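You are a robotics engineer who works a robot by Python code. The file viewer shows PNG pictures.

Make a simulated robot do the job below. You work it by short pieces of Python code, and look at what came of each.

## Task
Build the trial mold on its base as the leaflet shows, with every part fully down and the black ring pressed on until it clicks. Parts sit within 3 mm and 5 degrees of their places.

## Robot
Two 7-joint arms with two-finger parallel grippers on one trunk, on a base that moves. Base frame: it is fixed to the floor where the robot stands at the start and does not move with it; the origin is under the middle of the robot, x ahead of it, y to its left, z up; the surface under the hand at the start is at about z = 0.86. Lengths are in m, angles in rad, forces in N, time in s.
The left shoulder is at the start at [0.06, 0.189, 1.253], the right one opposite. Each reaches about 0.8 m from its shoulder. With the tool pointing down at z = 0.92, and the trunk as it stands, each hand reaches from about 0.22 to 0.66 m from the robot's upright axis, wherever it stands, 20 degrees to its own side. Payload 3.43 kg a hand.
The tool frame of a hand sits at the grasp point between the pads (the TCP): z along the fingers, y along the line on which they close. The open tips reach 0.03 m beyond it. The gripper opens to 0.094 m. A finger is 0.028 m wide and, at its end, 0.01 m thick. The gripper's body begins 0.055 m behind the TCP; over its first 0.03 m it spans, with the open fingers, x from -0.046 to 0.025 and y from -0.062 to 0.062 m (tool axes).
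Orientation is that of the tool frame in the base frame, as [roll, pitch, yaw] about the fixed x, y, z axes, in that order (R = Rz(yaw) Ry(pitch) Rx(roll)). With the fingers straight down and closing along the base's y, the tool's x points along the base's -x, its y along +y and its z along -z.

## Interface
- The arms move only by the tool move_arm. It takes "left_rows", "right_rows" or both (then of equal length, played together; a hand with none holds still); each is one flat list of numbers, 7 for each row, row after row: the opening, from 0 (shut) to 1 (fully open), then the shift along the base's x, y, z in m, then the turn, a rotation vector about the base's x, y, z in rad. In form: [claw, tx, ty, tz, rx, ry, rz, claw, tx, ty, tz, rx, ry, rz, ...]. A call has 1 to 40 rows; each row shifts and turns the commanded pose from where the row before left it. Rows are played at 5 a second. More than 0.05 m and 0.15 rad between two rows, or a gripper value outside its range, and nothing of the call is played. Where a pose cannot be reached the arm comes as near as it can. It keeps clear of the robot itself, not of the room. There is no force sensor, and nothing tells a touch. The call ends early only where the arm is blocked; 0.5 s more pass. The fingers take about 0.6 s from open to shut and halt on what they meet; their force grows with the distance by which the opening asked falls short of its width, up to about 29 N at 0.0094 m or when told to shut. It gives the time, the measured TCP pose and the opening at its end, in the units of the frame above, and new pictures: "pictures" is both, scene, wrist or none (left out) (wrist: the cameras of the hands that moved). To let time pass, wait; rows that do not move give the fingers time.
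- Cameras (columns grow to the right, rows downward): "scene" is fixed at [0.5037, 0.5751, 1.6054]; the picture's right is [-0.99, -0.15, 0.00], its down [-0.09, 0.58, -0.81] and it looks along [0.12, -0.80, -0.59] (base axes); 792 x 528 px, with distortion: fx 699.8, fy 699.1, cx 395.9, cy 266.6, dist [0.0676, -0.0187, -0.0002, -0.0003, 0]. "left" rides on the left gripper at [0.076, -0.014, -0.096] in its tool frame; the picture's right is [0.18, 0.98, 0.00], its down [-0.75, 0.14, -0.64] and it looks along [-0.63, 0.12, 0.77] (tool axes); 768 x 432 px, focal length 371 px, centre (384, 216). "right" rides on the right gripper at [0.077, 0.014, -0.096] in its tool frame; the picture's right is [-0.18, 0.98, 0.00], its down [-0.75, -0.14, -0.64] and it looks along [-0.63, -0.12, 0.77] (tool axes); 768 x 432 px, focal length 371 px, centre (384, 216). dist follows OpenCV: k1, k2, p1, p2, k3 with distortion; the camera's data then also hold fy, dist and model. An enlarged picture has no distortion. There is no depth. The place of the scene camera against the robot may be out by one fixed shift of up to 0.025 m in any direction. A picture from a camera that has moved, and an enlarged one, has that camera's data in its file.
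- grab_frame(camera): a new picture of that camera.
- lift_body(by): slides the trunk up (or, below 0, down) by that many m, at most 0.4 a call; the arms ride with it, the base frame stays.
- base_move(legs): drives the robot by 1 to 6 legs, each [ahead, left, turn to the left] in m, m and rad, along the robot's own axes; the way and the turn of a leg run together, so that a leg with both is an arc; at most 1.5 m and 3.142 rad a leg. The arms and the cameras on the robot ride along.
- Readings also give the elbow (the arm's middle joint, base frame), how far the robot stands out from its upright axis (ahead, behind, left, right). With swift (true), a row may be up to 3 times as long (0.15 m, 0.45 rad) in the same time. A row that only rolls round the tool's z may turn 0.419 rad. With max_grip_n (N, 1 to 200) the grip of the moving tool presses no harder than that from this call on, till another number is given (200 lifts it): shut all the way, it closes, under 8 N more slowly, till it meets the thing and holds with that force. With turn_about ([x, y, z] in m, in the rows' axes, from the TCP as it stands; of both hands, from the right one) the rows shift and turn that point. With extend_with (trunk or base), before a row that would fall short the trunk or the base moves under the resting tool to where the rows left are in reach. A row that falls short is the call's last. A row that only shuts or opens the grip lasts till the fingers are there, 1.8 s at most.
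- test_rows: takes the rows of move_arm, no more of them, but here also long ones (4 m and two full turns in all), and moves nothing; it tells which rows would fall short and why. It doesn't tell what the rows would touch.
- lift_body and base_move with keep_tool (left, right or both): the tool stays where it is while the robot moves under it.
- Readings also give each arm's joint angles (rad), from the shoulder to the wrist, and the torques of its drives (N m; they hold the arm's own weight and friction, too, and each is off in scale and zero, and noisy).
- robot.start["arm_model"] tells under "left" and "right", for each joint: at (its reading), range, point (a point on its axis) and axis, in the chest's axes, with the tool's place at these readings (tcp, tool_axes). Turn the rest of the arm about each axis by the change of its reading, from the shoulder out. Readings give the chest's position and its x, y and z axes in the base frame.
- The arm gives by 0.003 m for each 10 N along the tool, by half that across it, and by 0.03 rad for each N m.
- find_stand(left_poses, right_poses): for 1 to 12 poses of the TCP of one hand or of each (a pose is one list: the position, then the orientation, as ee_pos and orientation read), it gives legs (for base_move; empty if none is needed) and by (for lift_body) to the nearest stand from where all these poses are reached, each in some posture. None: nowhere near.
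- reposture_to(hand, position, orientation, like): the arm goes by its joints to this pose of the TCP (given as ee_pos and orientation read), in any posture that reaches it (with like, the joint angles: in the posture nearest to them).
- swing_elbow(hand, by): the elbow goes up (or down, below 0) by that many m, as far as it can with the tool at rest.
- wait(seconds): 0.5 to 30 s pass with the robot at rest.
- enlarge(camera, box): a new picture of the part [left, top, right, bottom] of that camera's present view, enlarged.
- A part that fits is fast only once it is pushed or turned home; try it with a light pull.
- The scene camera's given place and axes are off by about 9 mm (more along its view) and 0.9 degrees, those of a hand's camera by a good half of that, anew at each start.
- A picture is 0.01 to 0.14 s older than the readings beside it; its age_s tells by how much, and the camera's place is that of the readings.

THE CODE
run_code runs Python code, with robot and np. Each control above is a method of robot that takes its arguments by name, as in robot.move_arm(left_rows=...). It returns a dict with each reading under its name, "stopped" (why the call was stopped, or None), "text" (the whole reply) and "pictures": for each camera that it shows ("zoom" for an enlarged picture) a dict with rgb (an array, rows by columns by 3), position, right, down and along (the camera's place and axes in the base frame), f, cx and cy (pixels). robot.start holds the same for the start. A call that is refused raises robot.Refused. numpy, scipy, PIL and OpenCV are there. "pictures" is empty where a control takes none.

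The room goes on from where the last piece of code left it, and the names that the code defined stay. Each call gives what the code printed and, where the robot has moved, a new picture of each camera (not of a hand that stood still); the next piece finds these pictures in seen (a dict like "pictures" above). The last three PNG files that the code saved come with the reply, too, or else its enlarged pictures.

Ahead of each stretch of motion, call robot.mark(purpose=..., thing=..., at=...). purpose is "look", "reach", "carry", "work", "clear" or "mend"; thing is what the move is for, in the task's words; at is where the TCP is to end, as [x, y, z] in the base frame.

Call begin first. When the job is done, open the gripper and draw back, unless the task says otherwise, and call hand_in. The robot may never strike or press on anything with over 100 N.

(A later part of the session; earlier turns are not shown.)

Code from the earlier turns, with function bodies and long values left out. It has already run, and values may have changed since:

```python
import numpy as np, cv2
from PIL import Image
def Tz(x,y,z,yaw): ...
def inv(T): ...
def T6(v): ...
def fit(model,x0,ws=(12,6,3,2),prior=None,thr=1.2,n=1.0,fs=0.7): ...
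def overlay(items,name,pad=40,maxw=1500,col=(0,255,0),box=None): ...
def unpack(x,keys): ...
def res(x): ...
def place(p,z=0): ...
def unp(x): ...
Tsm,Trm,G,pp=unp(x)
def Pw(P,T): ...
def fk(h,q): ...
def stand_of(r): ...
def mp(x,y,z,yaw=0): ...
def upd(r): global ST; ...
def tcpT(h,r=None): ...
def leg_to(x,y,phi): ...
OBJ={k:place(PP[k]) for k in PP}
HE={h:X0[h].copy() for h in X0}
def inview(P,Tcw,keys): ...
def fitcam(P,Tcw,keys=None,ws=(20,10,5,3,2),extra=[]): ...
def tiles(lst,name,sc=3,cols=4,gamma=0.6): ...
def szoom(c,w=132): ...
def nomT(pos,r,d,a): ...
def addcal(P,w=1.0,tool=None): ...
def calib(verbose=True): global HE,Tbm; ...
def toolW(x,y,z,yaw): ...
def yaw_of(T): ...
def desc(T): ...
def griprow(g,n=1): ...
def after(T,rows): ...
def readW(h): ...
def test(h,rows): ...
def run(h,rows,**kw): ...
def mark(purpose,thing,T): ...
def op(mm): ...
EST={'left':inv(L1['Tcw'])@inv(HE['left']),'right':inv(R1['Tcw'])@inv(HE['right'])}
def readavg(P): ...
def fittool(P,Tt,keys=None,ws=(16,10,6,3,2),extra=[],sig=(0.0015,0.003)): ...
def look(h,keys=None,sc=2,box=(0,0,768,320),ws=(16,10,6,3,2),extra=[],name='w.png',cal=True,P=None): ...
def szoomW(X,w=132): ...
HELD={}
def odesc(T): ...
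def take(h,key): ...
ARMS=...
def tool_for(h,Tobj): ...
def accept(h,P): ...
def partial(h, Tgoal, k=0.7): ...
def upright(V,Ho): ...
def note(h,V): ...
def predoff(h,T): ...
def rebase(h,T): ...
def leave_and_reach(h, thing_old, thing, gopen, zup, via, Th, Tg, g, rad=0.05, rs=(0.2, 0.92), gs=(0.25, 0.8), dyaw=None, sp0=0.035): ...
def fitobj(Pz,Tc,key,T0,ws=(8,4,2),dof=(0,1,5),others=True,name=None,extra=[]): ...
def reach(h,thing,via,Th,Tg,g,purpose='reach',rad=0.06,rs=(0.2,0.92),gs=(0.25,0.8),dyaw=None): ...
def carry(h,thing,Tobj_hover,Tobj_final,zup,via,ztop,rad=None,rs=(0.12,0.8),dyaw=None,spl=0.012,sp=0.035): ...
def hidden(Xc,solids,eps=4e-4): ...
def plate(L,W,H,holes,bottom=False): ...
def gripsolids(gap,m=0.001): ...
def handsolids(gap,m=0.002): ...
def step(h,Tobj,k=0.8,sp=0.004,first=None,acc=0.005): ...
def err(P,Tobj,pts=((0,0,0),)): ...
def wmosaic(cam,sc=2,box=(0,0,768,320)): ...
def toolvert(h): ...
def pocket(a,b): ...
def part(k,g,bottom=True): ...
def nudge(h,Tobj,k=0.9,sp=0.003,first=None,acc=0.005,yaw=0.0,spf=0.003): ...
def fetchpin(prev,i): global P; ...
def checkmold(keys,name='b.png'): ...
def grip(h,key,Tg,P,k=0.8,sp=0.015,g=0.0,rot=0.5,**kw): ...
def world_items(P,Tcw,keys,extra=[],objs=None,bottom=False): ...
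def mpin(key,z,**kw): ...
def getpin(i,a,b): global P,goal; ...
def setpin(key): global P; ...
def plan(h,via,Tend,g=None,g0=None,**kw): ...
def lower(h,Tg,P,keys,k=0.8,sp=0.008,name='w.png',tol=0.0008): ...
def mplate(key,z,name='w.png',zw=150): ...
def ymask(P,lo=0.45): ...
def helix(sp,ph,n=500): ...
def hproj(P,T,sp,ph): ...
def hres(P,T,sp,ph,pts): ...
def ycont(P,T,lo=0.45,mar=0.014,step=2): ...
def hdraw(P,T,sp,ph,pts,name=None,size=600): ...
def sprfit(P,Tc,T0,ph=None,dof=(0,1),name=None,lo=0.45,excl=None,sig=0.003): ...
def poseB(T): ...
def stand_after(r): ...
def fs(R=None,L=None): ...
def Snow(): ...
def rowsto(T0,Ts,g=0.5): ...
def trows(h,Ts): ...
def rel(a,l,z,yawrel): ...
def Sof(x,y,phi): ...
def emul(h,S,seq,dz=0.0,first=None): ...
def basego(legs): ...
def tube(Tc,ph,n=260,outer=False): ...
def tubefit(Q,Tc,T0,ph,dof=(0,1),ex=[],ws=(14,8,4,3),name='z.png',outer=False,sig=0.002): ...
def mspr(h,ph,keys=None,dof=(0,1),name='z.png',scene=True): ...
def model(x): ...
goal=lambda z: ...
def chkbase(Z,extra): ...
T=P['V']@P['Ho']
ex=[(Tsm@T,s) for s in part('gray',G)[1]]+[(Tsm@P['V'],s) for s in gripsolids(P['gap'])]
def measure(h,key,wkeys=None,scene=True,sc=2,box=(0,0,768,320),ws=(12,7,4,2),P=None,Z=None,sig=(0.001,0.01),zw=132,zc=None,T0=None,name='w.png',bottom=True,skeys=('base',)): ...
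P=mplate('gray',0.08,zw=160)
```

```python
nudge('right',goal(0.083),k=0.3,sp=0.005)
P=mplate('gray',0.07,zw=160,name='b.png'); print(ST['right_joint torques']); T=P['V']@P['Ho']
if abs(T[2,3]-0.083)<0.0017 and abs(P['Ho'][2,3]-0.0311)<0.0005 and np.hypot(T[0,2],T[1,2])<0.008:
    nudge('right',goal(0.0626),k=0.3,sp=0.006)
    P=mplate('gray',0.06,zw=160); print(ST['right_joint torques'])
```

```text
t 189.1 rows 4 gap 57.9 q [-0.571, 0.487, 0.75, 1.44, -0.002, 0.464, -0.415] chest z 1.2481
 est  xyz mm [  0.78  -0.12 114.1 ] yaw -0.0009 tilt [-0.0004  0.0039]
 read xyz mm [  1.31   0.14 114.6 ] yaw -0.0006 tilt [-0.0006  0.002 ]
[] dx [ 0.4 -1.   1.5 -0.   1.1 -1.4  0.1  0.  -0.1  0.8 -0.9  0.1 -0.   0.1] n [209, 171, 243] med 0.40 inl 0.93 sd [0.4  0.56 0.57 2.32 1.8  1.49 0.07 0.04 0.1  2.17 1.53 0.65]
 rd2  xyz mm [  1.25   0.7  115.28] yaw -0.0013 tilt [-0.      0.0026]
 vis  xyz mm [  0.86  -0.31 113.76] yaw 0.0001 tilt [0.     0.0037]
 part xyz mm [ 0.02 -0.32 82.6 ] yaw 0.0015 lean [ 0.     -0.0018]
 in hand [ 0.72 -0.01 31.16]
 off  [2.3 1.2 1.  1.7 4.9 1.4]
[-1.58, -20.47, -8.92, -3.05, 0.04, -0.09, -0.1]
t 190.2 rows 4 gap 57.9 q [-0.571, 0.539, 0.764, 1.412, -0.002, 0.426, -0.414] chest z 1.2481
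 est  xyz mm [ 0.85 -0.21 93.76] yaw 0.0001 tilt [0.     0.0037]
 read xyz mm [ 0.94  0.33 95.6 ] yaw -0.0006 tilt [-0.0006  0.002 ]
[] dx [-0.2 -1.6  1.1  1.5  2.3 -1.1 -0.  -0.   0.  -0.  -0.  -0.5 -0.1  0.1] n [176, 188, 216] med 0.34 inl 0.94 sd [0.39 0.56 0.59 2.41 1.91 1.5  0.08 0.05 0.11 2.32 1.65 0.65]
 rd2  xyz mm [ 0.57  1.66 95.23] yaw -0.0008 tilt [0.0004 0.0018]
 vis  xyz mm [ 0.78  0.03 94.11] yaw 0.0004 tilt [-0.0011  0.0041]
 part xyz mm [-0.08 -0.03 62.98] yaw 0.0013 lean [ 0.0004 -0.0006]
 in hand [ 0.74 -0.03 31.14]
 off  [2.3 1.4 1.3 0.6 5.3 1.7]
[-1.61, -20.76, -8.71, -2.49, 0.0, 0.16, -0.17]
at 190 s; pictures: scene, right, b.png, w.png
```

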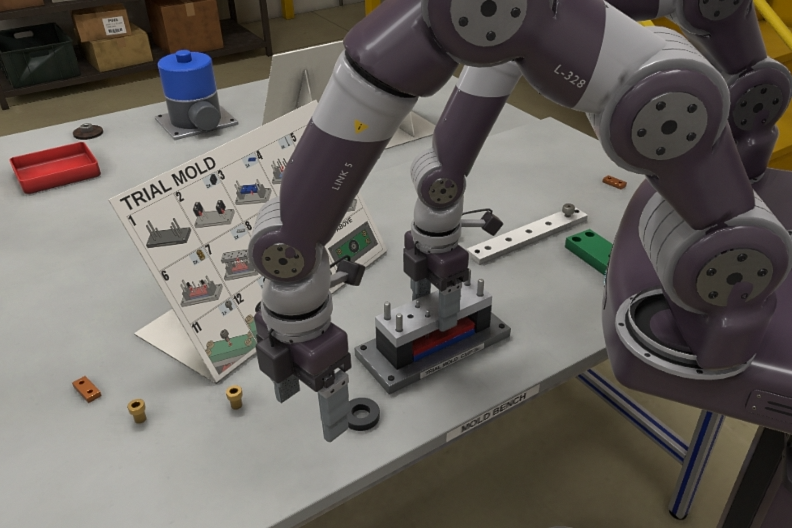

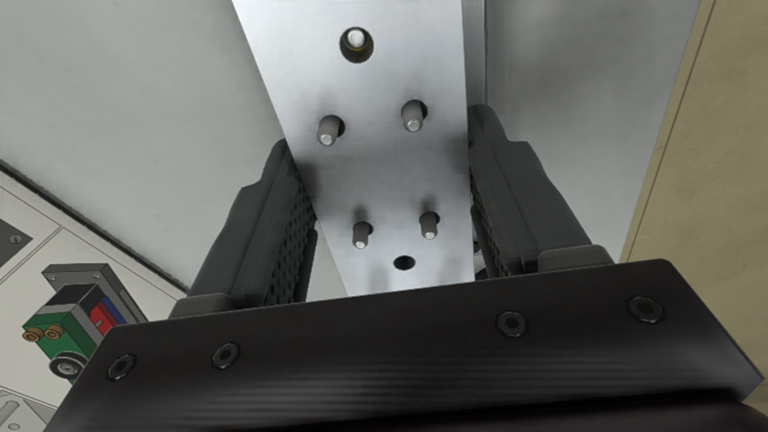

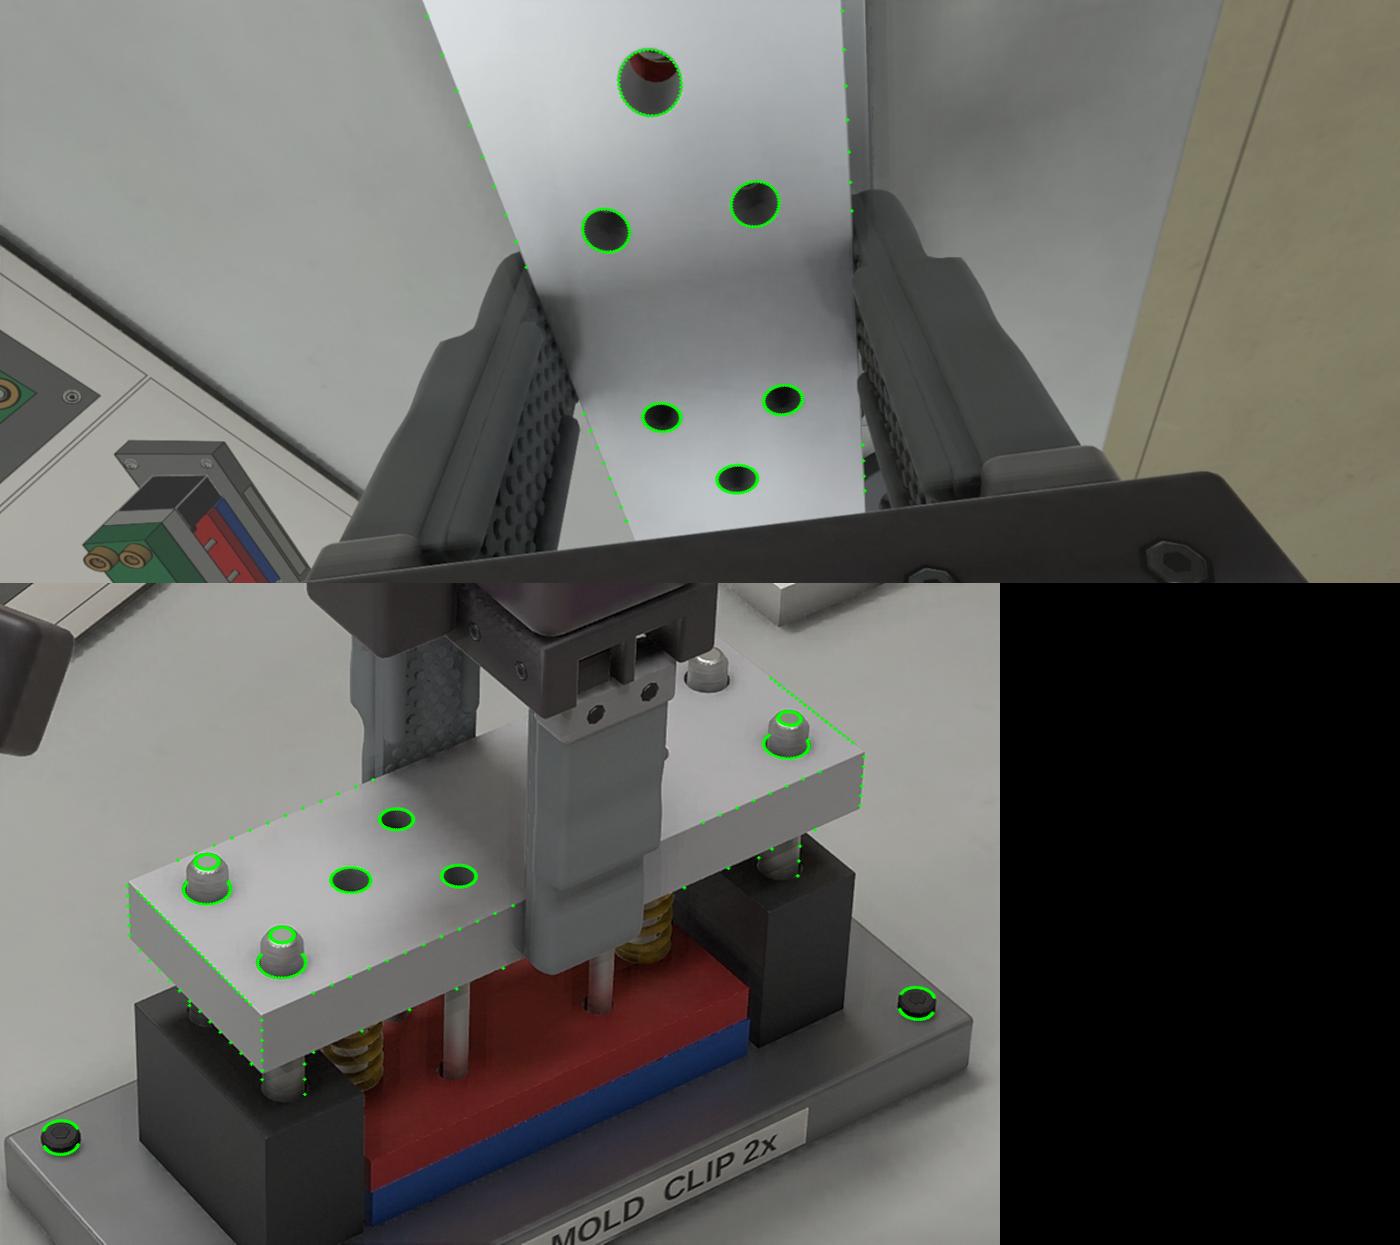

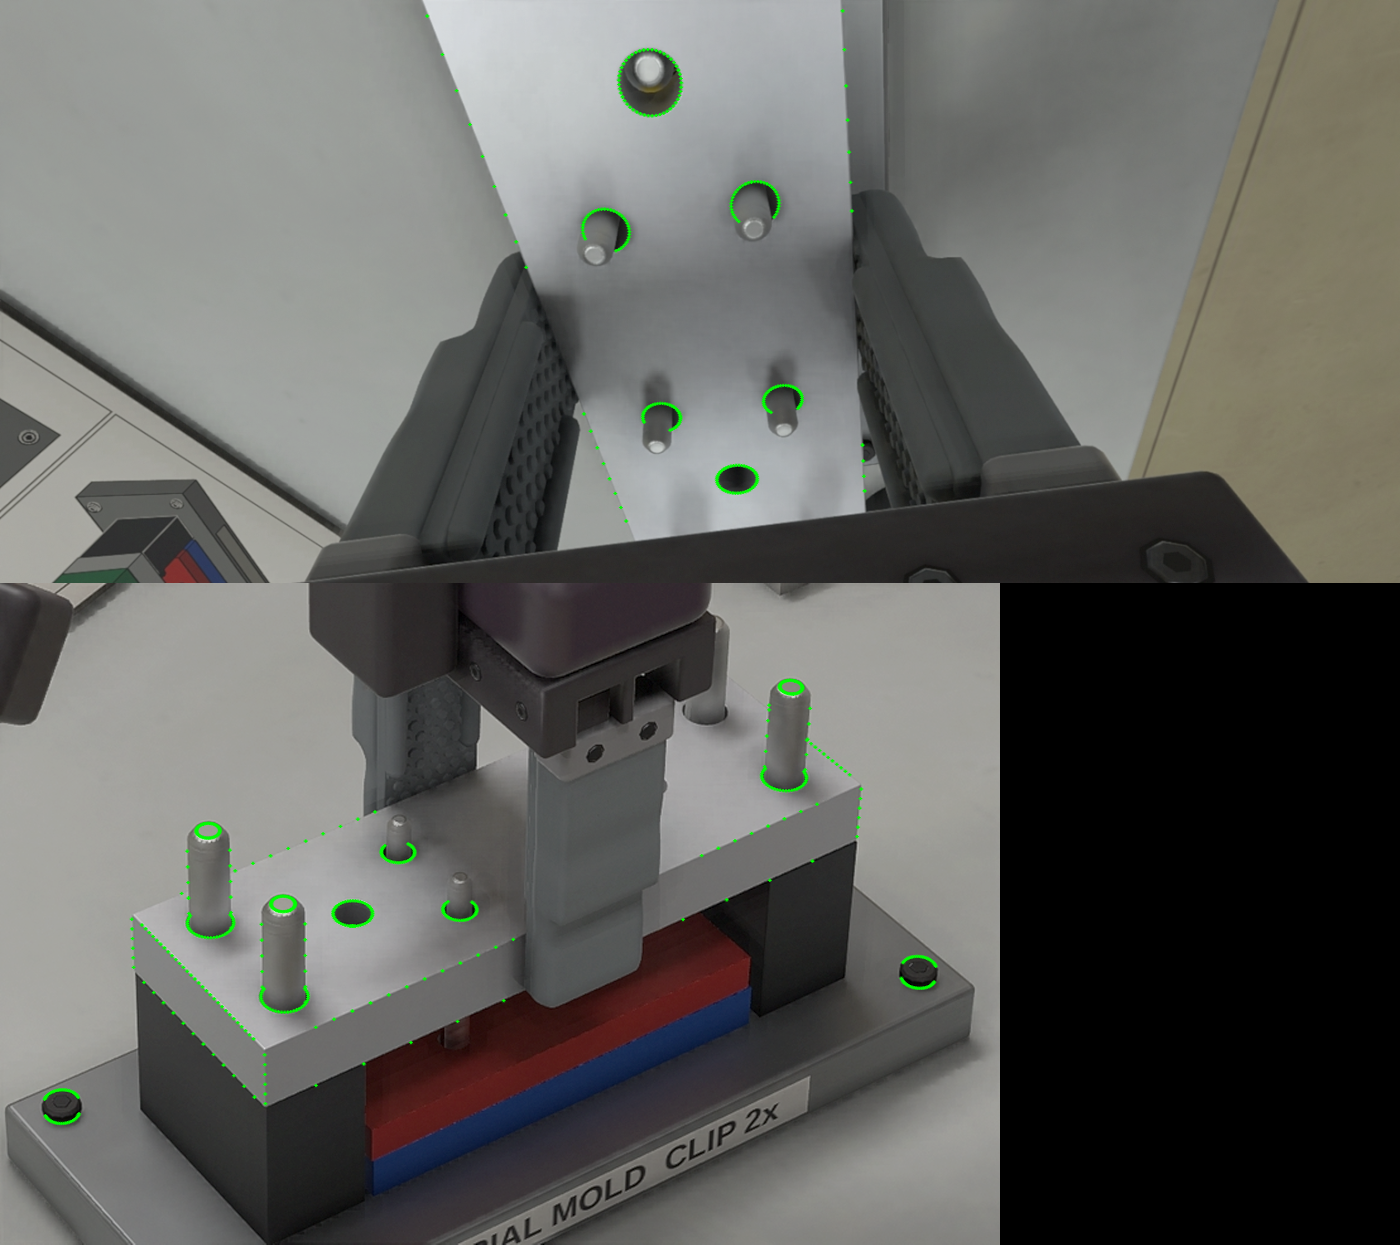

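```python
HELD.pop('right'); OBJ['gray']=Tz(0,0,0.063,0)
Z=szoomW(OBJ['orR'][:3,3],50); OBJ['orR']=fitobj(Z,Tsm,'orR',OBJ['orR'],name='z.png')
x,y=OBJ['orR'][:2,3]; yw=np.arctan2(OBJ['orR'][1,0],OBJ['orR'][0,0])+np.pi/2; Tg=toolW(x,y,0.0306,yw); Th=toolW(x,y,0.054,yw)
leave_and_reach('right','gray plate','orange bar',op(70),0.17,[(-0.25,-0.11,0.17),(x,y,0.115)],Th,Tg,op(62),rad=[0.025,0.1,0.04])
P=look('right',keys=['orR','buR2','rack'],cal=False); note('right',P['V'])
Z=checkmold(['gray','pin0','pin1','pin2','pin3'])
```

```text
orR xyz mm [-618.24 -202.36    0.  ] yaw -1.3919 lean [0. 0.] n 172 med 0.18 inl 0.87 sd [0.03 0.03 2.16]
every row is in reach
t 191.0 rows 1 gap 69.6 q [-0.571, 0.541, 0.763, 1.41, -0.002, 0.428, -0.414] chest z 1.2481
 est  xyz mm [ 0.78  0.03 94.11] yaw 0.0004 tilt [-0.0011  0.0041]
 read xyz mm [ 0.84  0.96 95.8 ] yaw -0.0006 tilt [-0.0006  0.004 ]
t 195.9 rows 20 gap 62.0 q [1.21, 0.834, 0.63, 1.159, -0.005, 0.518, -2.367] chest z 1.2484
 est  xyz mm [-617.52 -203.47   54.14] yaw 0.1784 tilt [-0.0005  0.0053]
 read xyz mm [-615.34 -202.14   53.3 ] yaw 0.1744 tilt [0.0035 0.0006]
['orR', 'buR2'] dx [-1.1 -0.1  0.1  0.1 -0.1  1.8] n 200 med 0.37 inl 0.98 sd [0.09 0.08 0.12 1.45 1.84 0.84]
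 rd2  xyz mm [-616.36 -201.46   53.43] yaw 0.1742 tilt [0.0026 0.002 ]
 vis  xyz mm [-615.28 -201.33   53.29] yaw 0.1724 tilt [0.0025 0.0019]
 off  [ 4.5  3.6  0.5  2.6  1.9 -4.3]
gray xyz mm [ 0.74  1.08 63.  ] yaw 0.0008 lean [0. 0.] n 345 med 0.38 inl 0.99 sd [0.03 0.04 0.73]
pin0 xyz mm [ 21.72 -13.14  24.  ] yaw 0.0000 lean [0. 0.] n 40 med 0.47 inl 0.80 sd [0.11 0.12]
pin1 xyz mm [22.05 12.93 24.  ] yaw 0.0000 lean [0. 0.] n 47 med 0.37 inl 0.79 sd [0.1  0.12]
pin2 xyz mm [-22.24 -13.41  24.  ] yaw 0.0000 lean [0. 0.] n 40 med 0.58 inl 0.80 sd [0.11 0.13]
pin3 xyz mm [-21.9   12.68  24.  ] yaw 0.0000 lean [0. 0.] n 46 med 0.34 inl 0.78 sd [0.1  0.12]
at 196 s; pictures: scene, right, z.png, w.png, b.png
```

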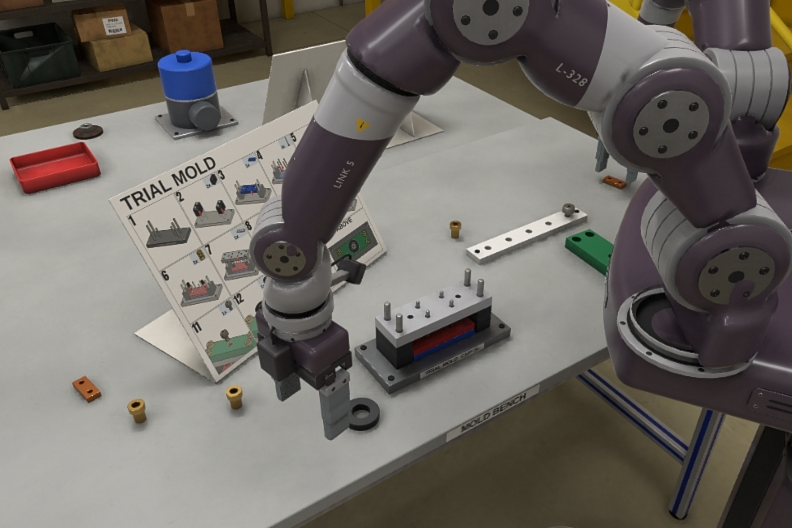

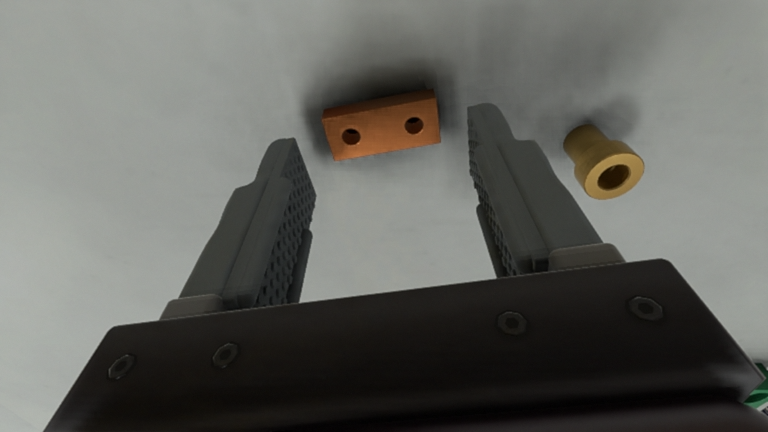

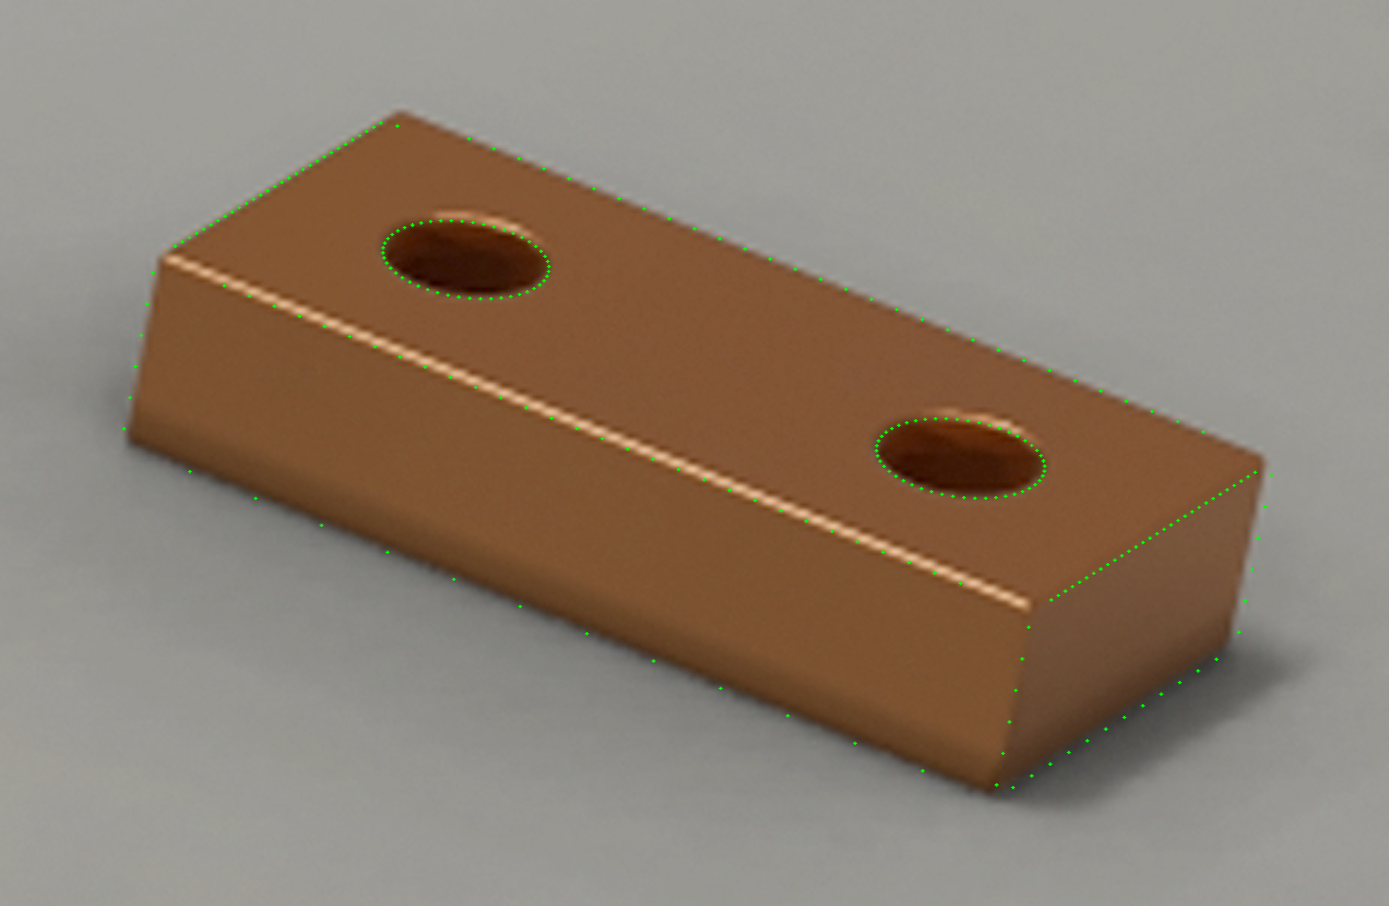

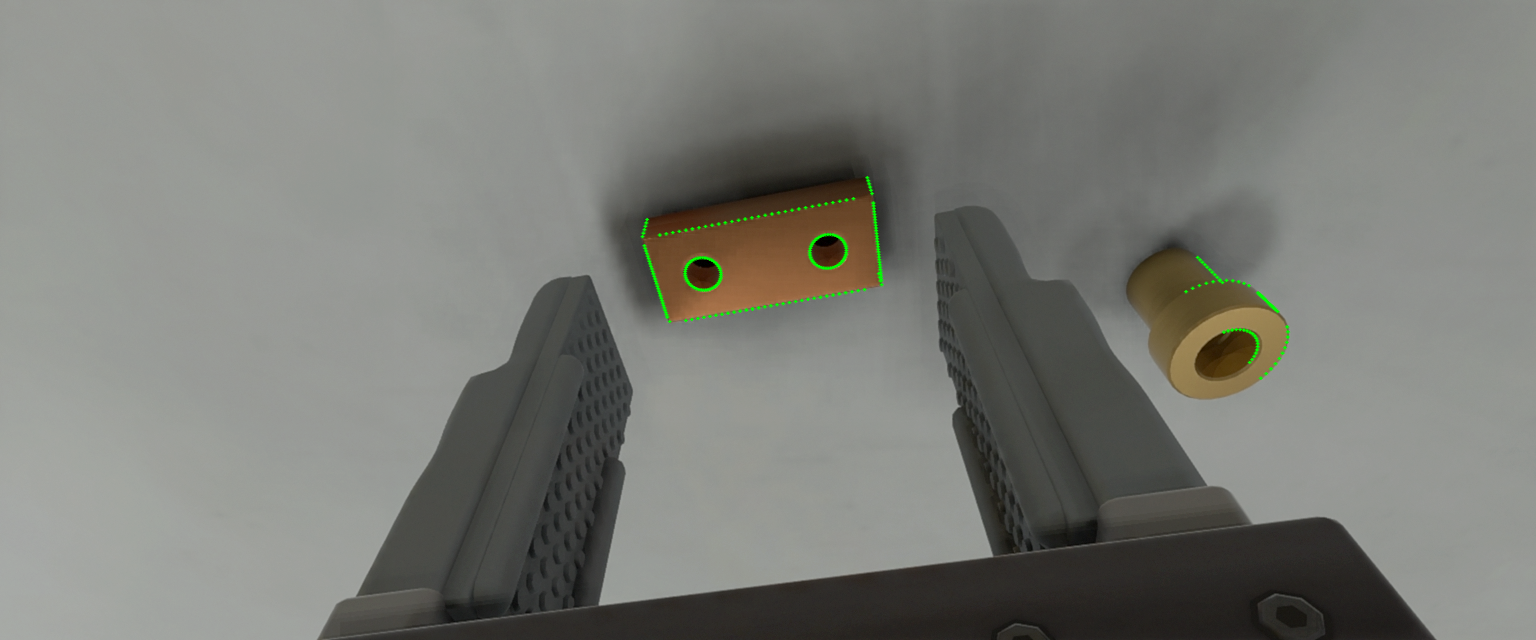

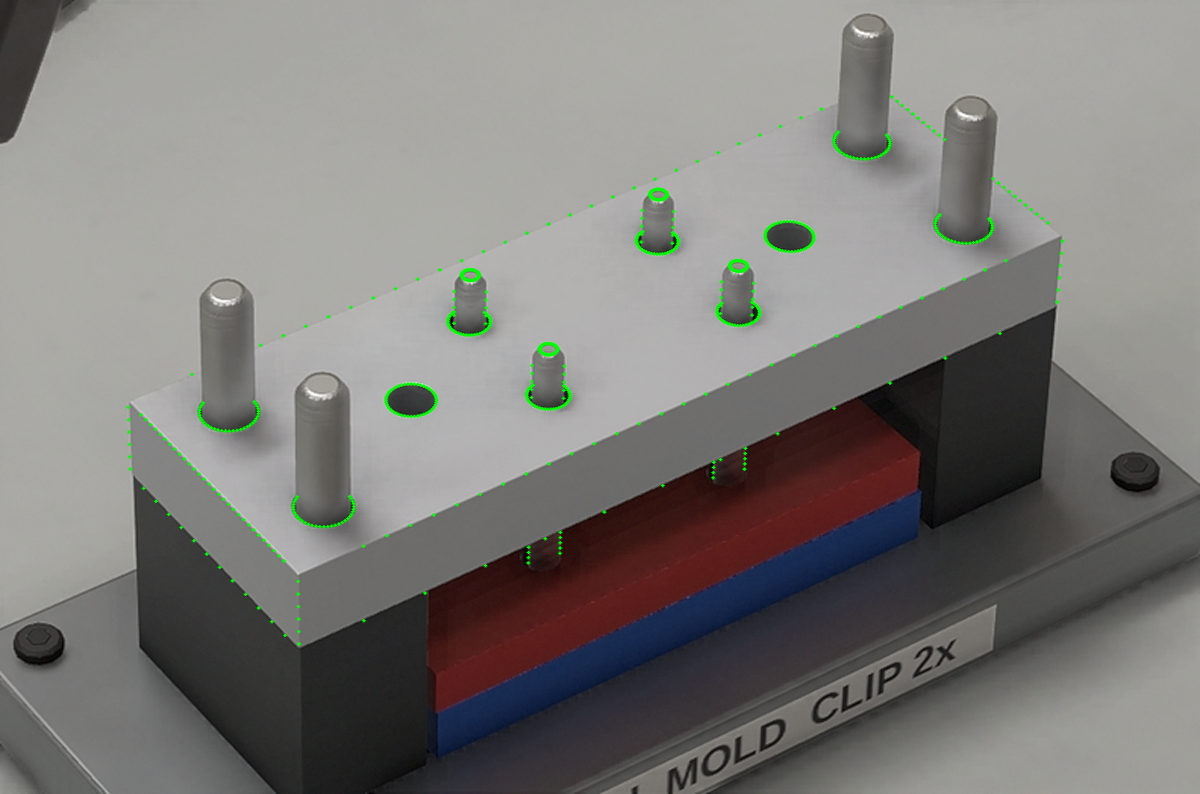

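```python
OBJ['gray']=Tz(0,0.0001,0.0621,0)
P=lower('right',Tg,P,['orR','buR2'],k=0.85,sp=0.009)
z=EST['right'][2,3]; d=(EST['right'][:3,3]-Tg[:3,3])*1000; print(d.round(2))
```

```text
t 197.1 rows 4 gap 62.0 q [1.216, 0.909, 0.618, 1.105, -0.007, 0.513, -2.382] chest z 1.2484
 est  xyz mm [-617.8 -202.2   30.6] yaw 0.1756 tilt [0.0013 0.001 ]
 read xyz mm [-620.92 -202.41   32.4 ] yaw 0.1834 tilt [0.0045 0.0008]
['orR', 'buR2'] dx [-0.9 -0.2 -0.6  0.3 -0.2  2.4] n 188 med 0.47 inl 0.98 sd [0.08 0.05 0.11 1.4  1.82 0.89]
 rd2  xyz mm [-621.34 -202.07   32.18] yaw 0.1831 tilt [0.0045 0.0014]
 vis  xyz mm [-620.41 -202.14   32.78] yaw 0.1807 tilt [0.0042 0.0012]
 off  [1.9 3.6 2.7 5.6 2.2 0.7]
[-2.17  0.22  2.18]
at 197 s; pictures: scene, right, w.png
```

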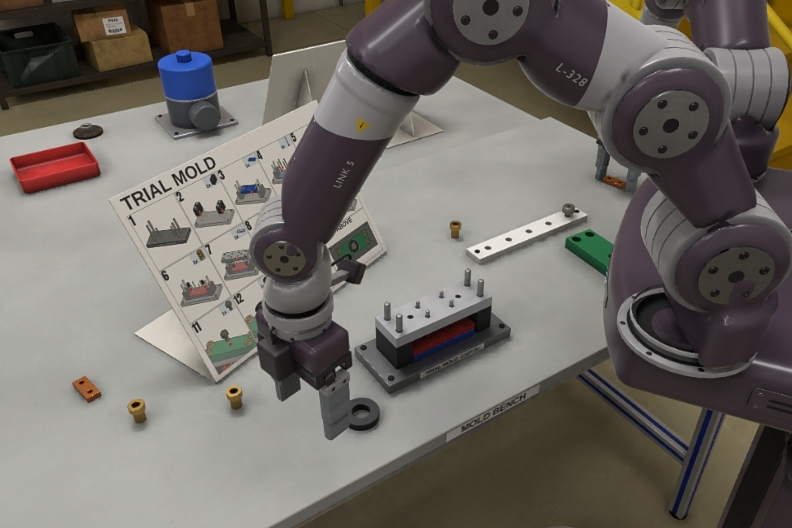

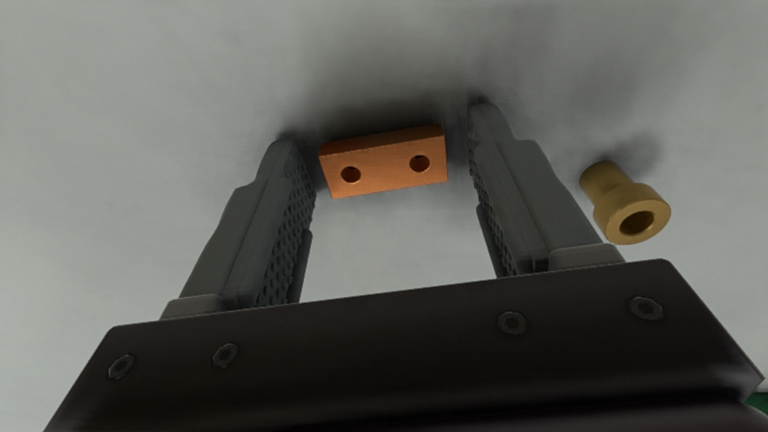

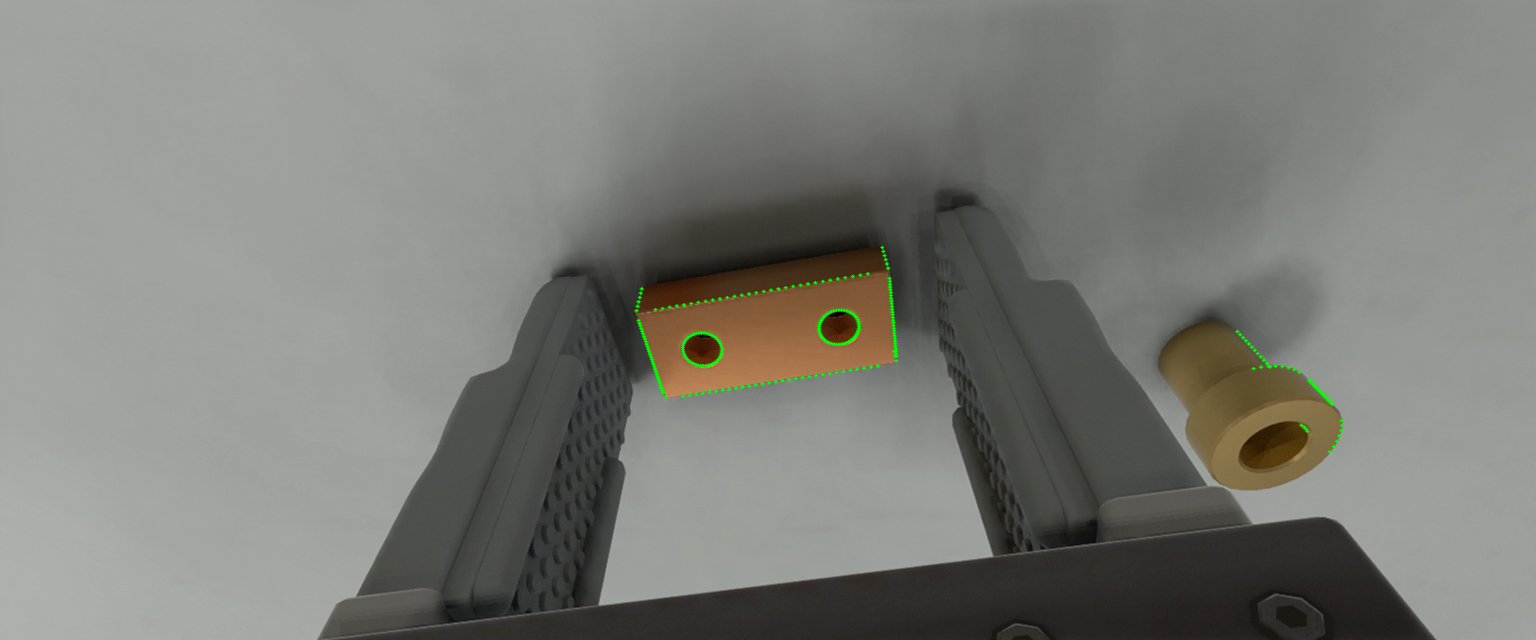

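```python
Te=EST['right'].copy(); Te[:3,3]+=[0.0008,0.0,-0.0021]
run('right',np.vstack([plan('right',[],Te,speeds=[0.004]),griprow(0)])); take('right','orR')
P=measure('right','orR',wkeys=['buR2'],scene=False,sig=(0.0015,0.004)); accept('right',P)
```

```text
t 198.3 rows 2 gap 45.5 q [1.216, 0.915, 0.618, 1.103, -0.007, 0.51, -2.381] chest z 1.2484
 est  xyz mm [-619.61 -202.14   30.68] yaw 0.1807 tilt [0.0042 0.0012]
 read xyz mm [-619.66 -202.19   30.9 ] yaw 0.1834 tilt [0.0045 0.0008]
['buR2'] dx [-0.2 -1.1 -0.3 -0.2  0.8  0.2 -0.5  0.4 -0.4 -4.7  0.2 -1.3  0.   0. ] n [103, 112] med 0.36 inl 0.94 sd [0.33 0.18 0.32 2.35 2.62 2.95 0.06 0.2  0.32 3.48 3.52 2.57]
 rd2  xyz mm [-620.58 -201.3    31.29] yaw 0.1833 tilt [0.0049 0.0008]
 vis  xyz mm [-620.14 -202.37   31.63] yaw 0.1830 tilt [0.0049 0.0016]
 part xyz mm [-618.45 -202.01    0.59] yaw -1.3908 lean [ 0.0051 -0.0001]
 in hand [-1.75 -0.12 31.04]
at 198 s; pictures: scene, right, w.png
```

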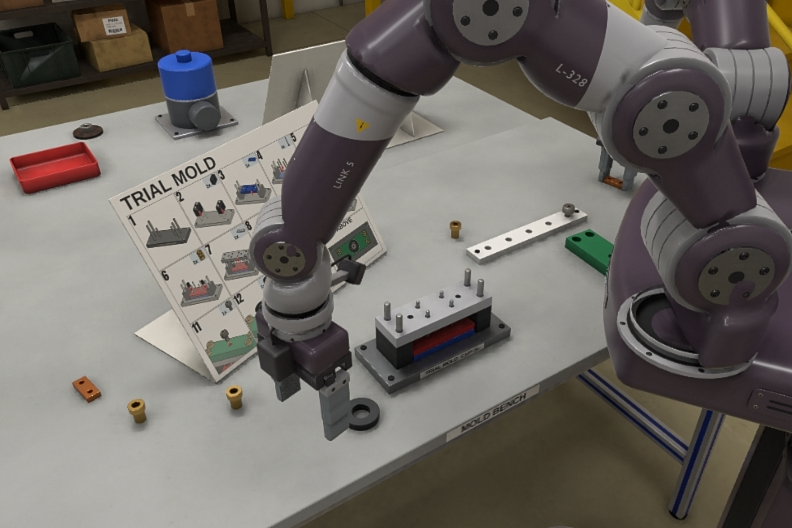

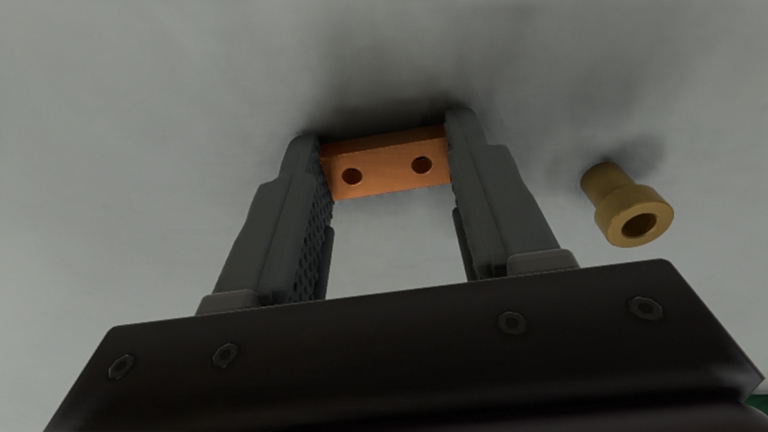

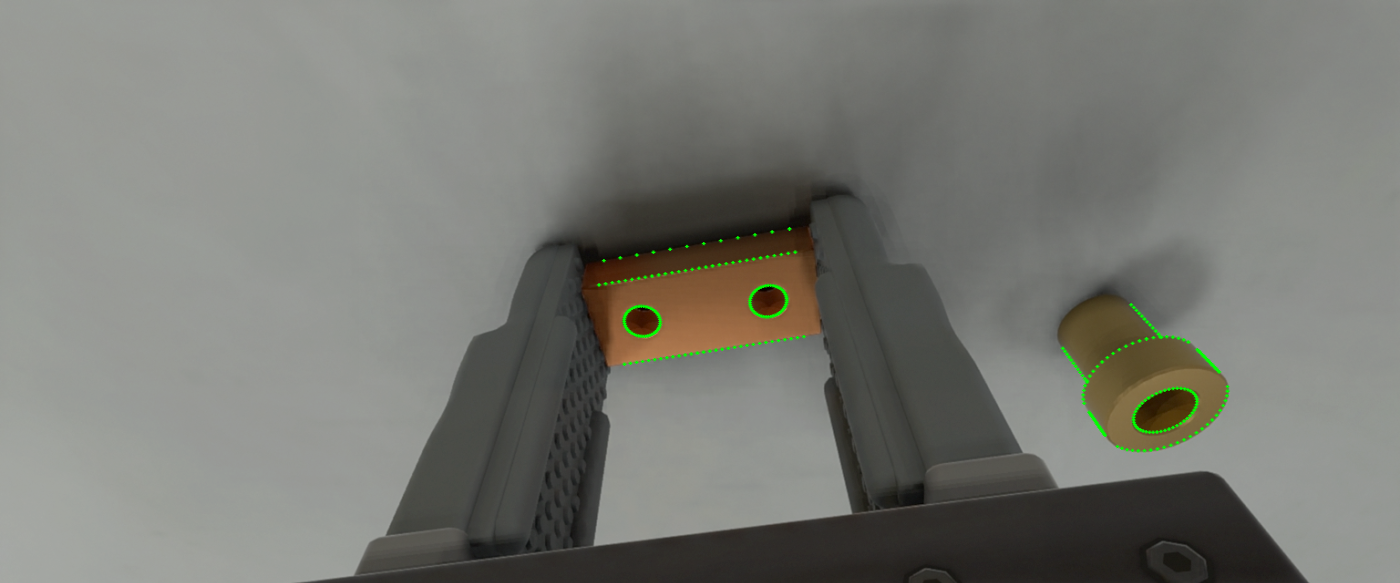

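```python
goal=lambda z:Tz(-0.0221,-0.0002,z,-np.pi/2)
carry('right','orange bar',goal(0.100),goal(0.080),0.08,[(-0.36,-0.2,0.11),(-0.06,-0.085,0.145)],0.145,rad=[0.04,0.1,0.06,0.01],sp=0.032,spl=0.008)
WK=['base','gray']
P=measure('right','orR',wkeys=WK,zc=(0,0,0.075),zw=140,sig=(0.0005,0.004),skeys=('base','gray')); note('right',P['V']); accept('right',P)
```

```text
every row is in reach
t 204.5 rows 26 gap 45.5 q [-0.539, 0.382, 0.775, 1.548, 0.012, 0.435, -0.461] chest z 1.247
 est  xyz mm [-24.6    0.97 132.75] yaw 0.0050 tilt [ 0.008  -0.0054]
 read xyz mm [-24.58   1.84 130.5 ] yaw 0.0024 tilt [ 0.0016 -0.004 ]
['base', 'gray'] dx [-1.2 -1.1  0.2  3.7  3.8  0.6 -0.1 -0.1  0.3  0.   0.9  2.4 -0.   0.1] n [92, 215, 111, 172, 276, 62] med 0.48 inl 0.90 sd [0.06 0.08 0.14 1.68 1.14 0.52 0.06 0.09 0.12 3.49 3.25 2.5 ]
 rd2  xyz mm [-25.2    1.96 131.16] yaw 0.0024 tilt [ 0.003  -0.0037]
 vis  xyz mm [-23.96   0.88 131.  ] yaw 0.0018 tilt [-0.0007  0.0001]
 part xyz mm [-22.35   0.79 100.23] yaw -1.5697 lean [0.0044 0.0039]
 in hand [-1.62 -0.07 30.77]
 off  [ 2.   3.3  1.9 -2.1  7.  -0.2]
at 205 s; pictures: scene, right, w.png
```

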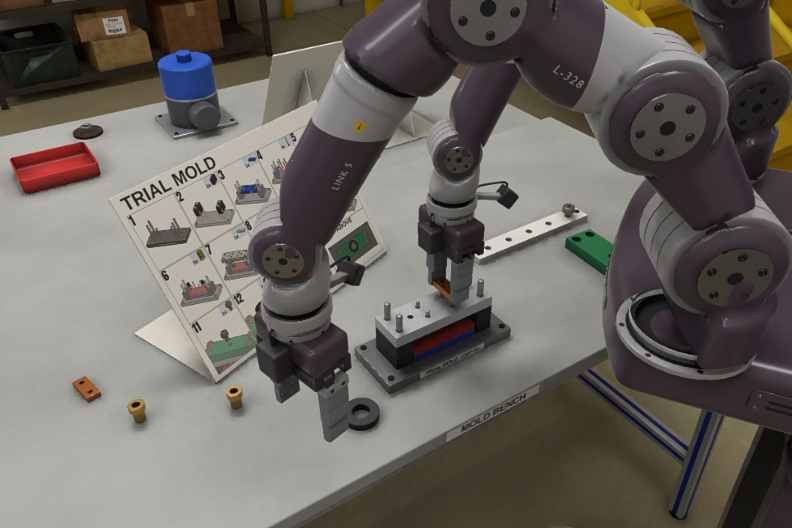

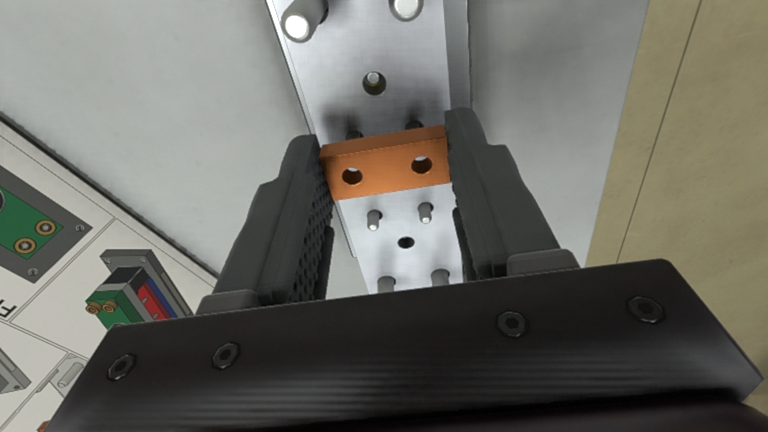

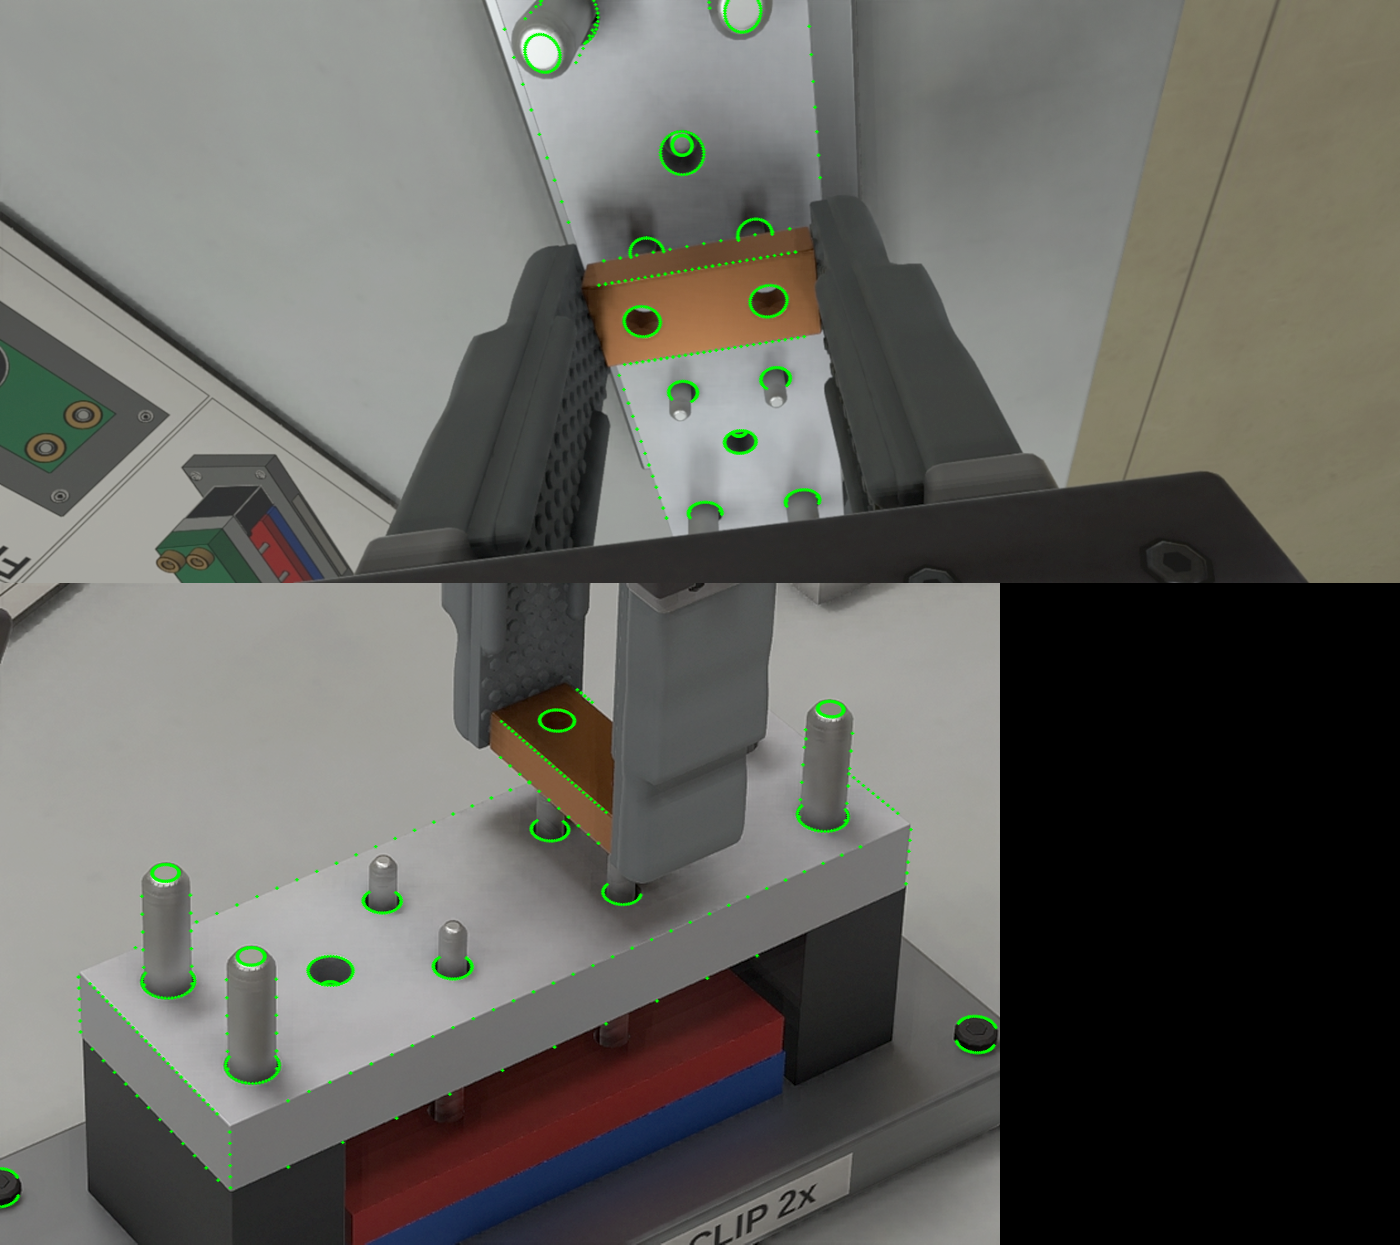

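```python
def refit(P,key,hk,dof=(0,1,2,5),keys=('base',),ws=(5,3,2),h='right'):
    Z=P.get('Z'); V=P['V']; H0=P.get('Ho'); gs=gripsolids(P['gap']); T0=OBJ[key].copy(); near=[k for k in OBJ if np.hypot(*OBJ[k][:2,3])<0.1]
    def model(x):
        v=np.zeros(6); v[list(dof)]=x[8:]; O=dict(OBJ); O[key]=T0@T6(v); T=V@T6(x[:6]); C=inv(T@HE[h]); Ts=T6(np.r_[x[6:8],0,0,0,0])@Tsm
        so=[(T,s) for s in gs]+([(T@H0,s) for s in part(hk,G)[1]] if hk else [])+[(O[k],s) for k in near for s in part(k,G)[1]]
        it=[(P,C@O[k],part(k,G)[0],[(C@a,s) for a,s in so]) for k in list(keys)+[key]]
        if Z is not None: it+=[(Z,Ts@O[k],part(k,G)[0],[(Ts@a,s) for a,s in so+[(T,s) for s in ARMS]]) for k in list(keys)+[key]]
        return it
    sg=np.r_[[.001]*3,[.003]*3,[.0002]*2,[.001 if d<3 else .005 for d in dof]]
    x,info=fit(model,np.zeros(8+len(dof)),ws=ws,prior=lambda x:x/sg); v=np.zeros(6); v[list(dof)]=x[8:]
    print((x*1000).round(2),'med %.2f'%info['med'],(info['sd']*1000).round(2)); print(key,odesc(T0@T6(v))); return T0@T6(v)
OBJ['gray']=refit(P,'gray','orR')
P=measure('right','orR',wkeys=WK,P=P,Z=P['Z'],sig=(0.0005,0.004),skeys=('base','gray')); accept('right',P)
nudge('right',goal(0.0935),k=0.8,first=0.003,sp=0.004)
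def mor(h,key,name='w.png',scene=True):
    P=measure(h,key,wkeys=WK,zc=(0,0,0.075),zw=140,sig=(0.0005,0.004),skeys=('base','gray'),name=name,scene=scene); note(h,P['V']); accept(h,P); return P
P=mor('right','orR')
```

```text
[-0.53  0.45 -0.43  0.93 -0.99 -1.83 -0.01  0.21  0.41  0.49  0.69  1.32] med 0.40 [0.05 0.09 0.18 1.81 1.23 0.67 0.03 0.03 0.04 0.05 0.06 0.64]
gray xyz mm [ 0.41  0.59 62.79] yaw 0.0013 lean [0. 0.]
['base', 'gray'] dx [-1.8 -0.7 -0.2  2.4  1.6 -1.3 -0.1 -0.2  0.3  0.1  1.8  1.9 -0.   0.2] n [103, 213, 111, 171, 275, 62] med 0.44 inl 0.92 sd [0.04 0.08 0.14 1.58 1.1  0.5  0.06 0.09 0.12 3.5  3.21 2.47]
 rd2  xyz mm [-25.2    1.96 131.16] yaw 0.0024 tilt [ 0.003  -0.0037]
 vis  xyz mm [-23.45   1.21 131.32] yaw 0.0037 tilt [ 0.0006 -0.0021]
 part xyz mm [-21.97   1.22 100.85] yaw -1.5659 lean [0.0021 0.0007]
 in hand [-1.42 -0.02 30.48]
t 205.6 rows 3 gap 45.5 q [-0.538, 0.405, 0.78, 1.534, 0.01, 0.421, -0.464] chest z 1.247
 est  xyz mm [-23.56   0.08 123.98] yaw 0.0037 tilt [ 0.0006 -0.0021]
 read xyz mm [-23.03  -0.34 124.1 ] yaw 0.0044 tilt [ 0.0016 -0.002 ]
['base', 'gray'] dx [-0.4 -0.   0.7  2.  -0.2 -1.3 -0.  -0.3  0.4 -0.7  1.9 -0.  -0.   0.2] n [102, 150, 112, 171, 251, 62] med 0.45 inl 0.90 sd [0.04 0.06 0.12 1.58 1.13 0.62 0.05 0.08 0.11 3.5  3.19 2.42]
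 rd2  xyz mm [-23.88  -0.02 123.95] yaw 0.0039 tilt [ 0.0015 -0.0023]
 vis  xyz mm [-23.47  -0.02 123.27] yaw 0.0052 tilt [-0.0005 -0.0025]
 part xyz mm [-22.23  -0.01  93.17] yaw -1.5644 lean [0.0025 0.    ]
 in hand [-1.16  0.02 30.1 ]
 off  [ 2.6  3.5  1.5 -1.9  4.4  3.3]
at 206 s; pictures: scene, right, w.png
```

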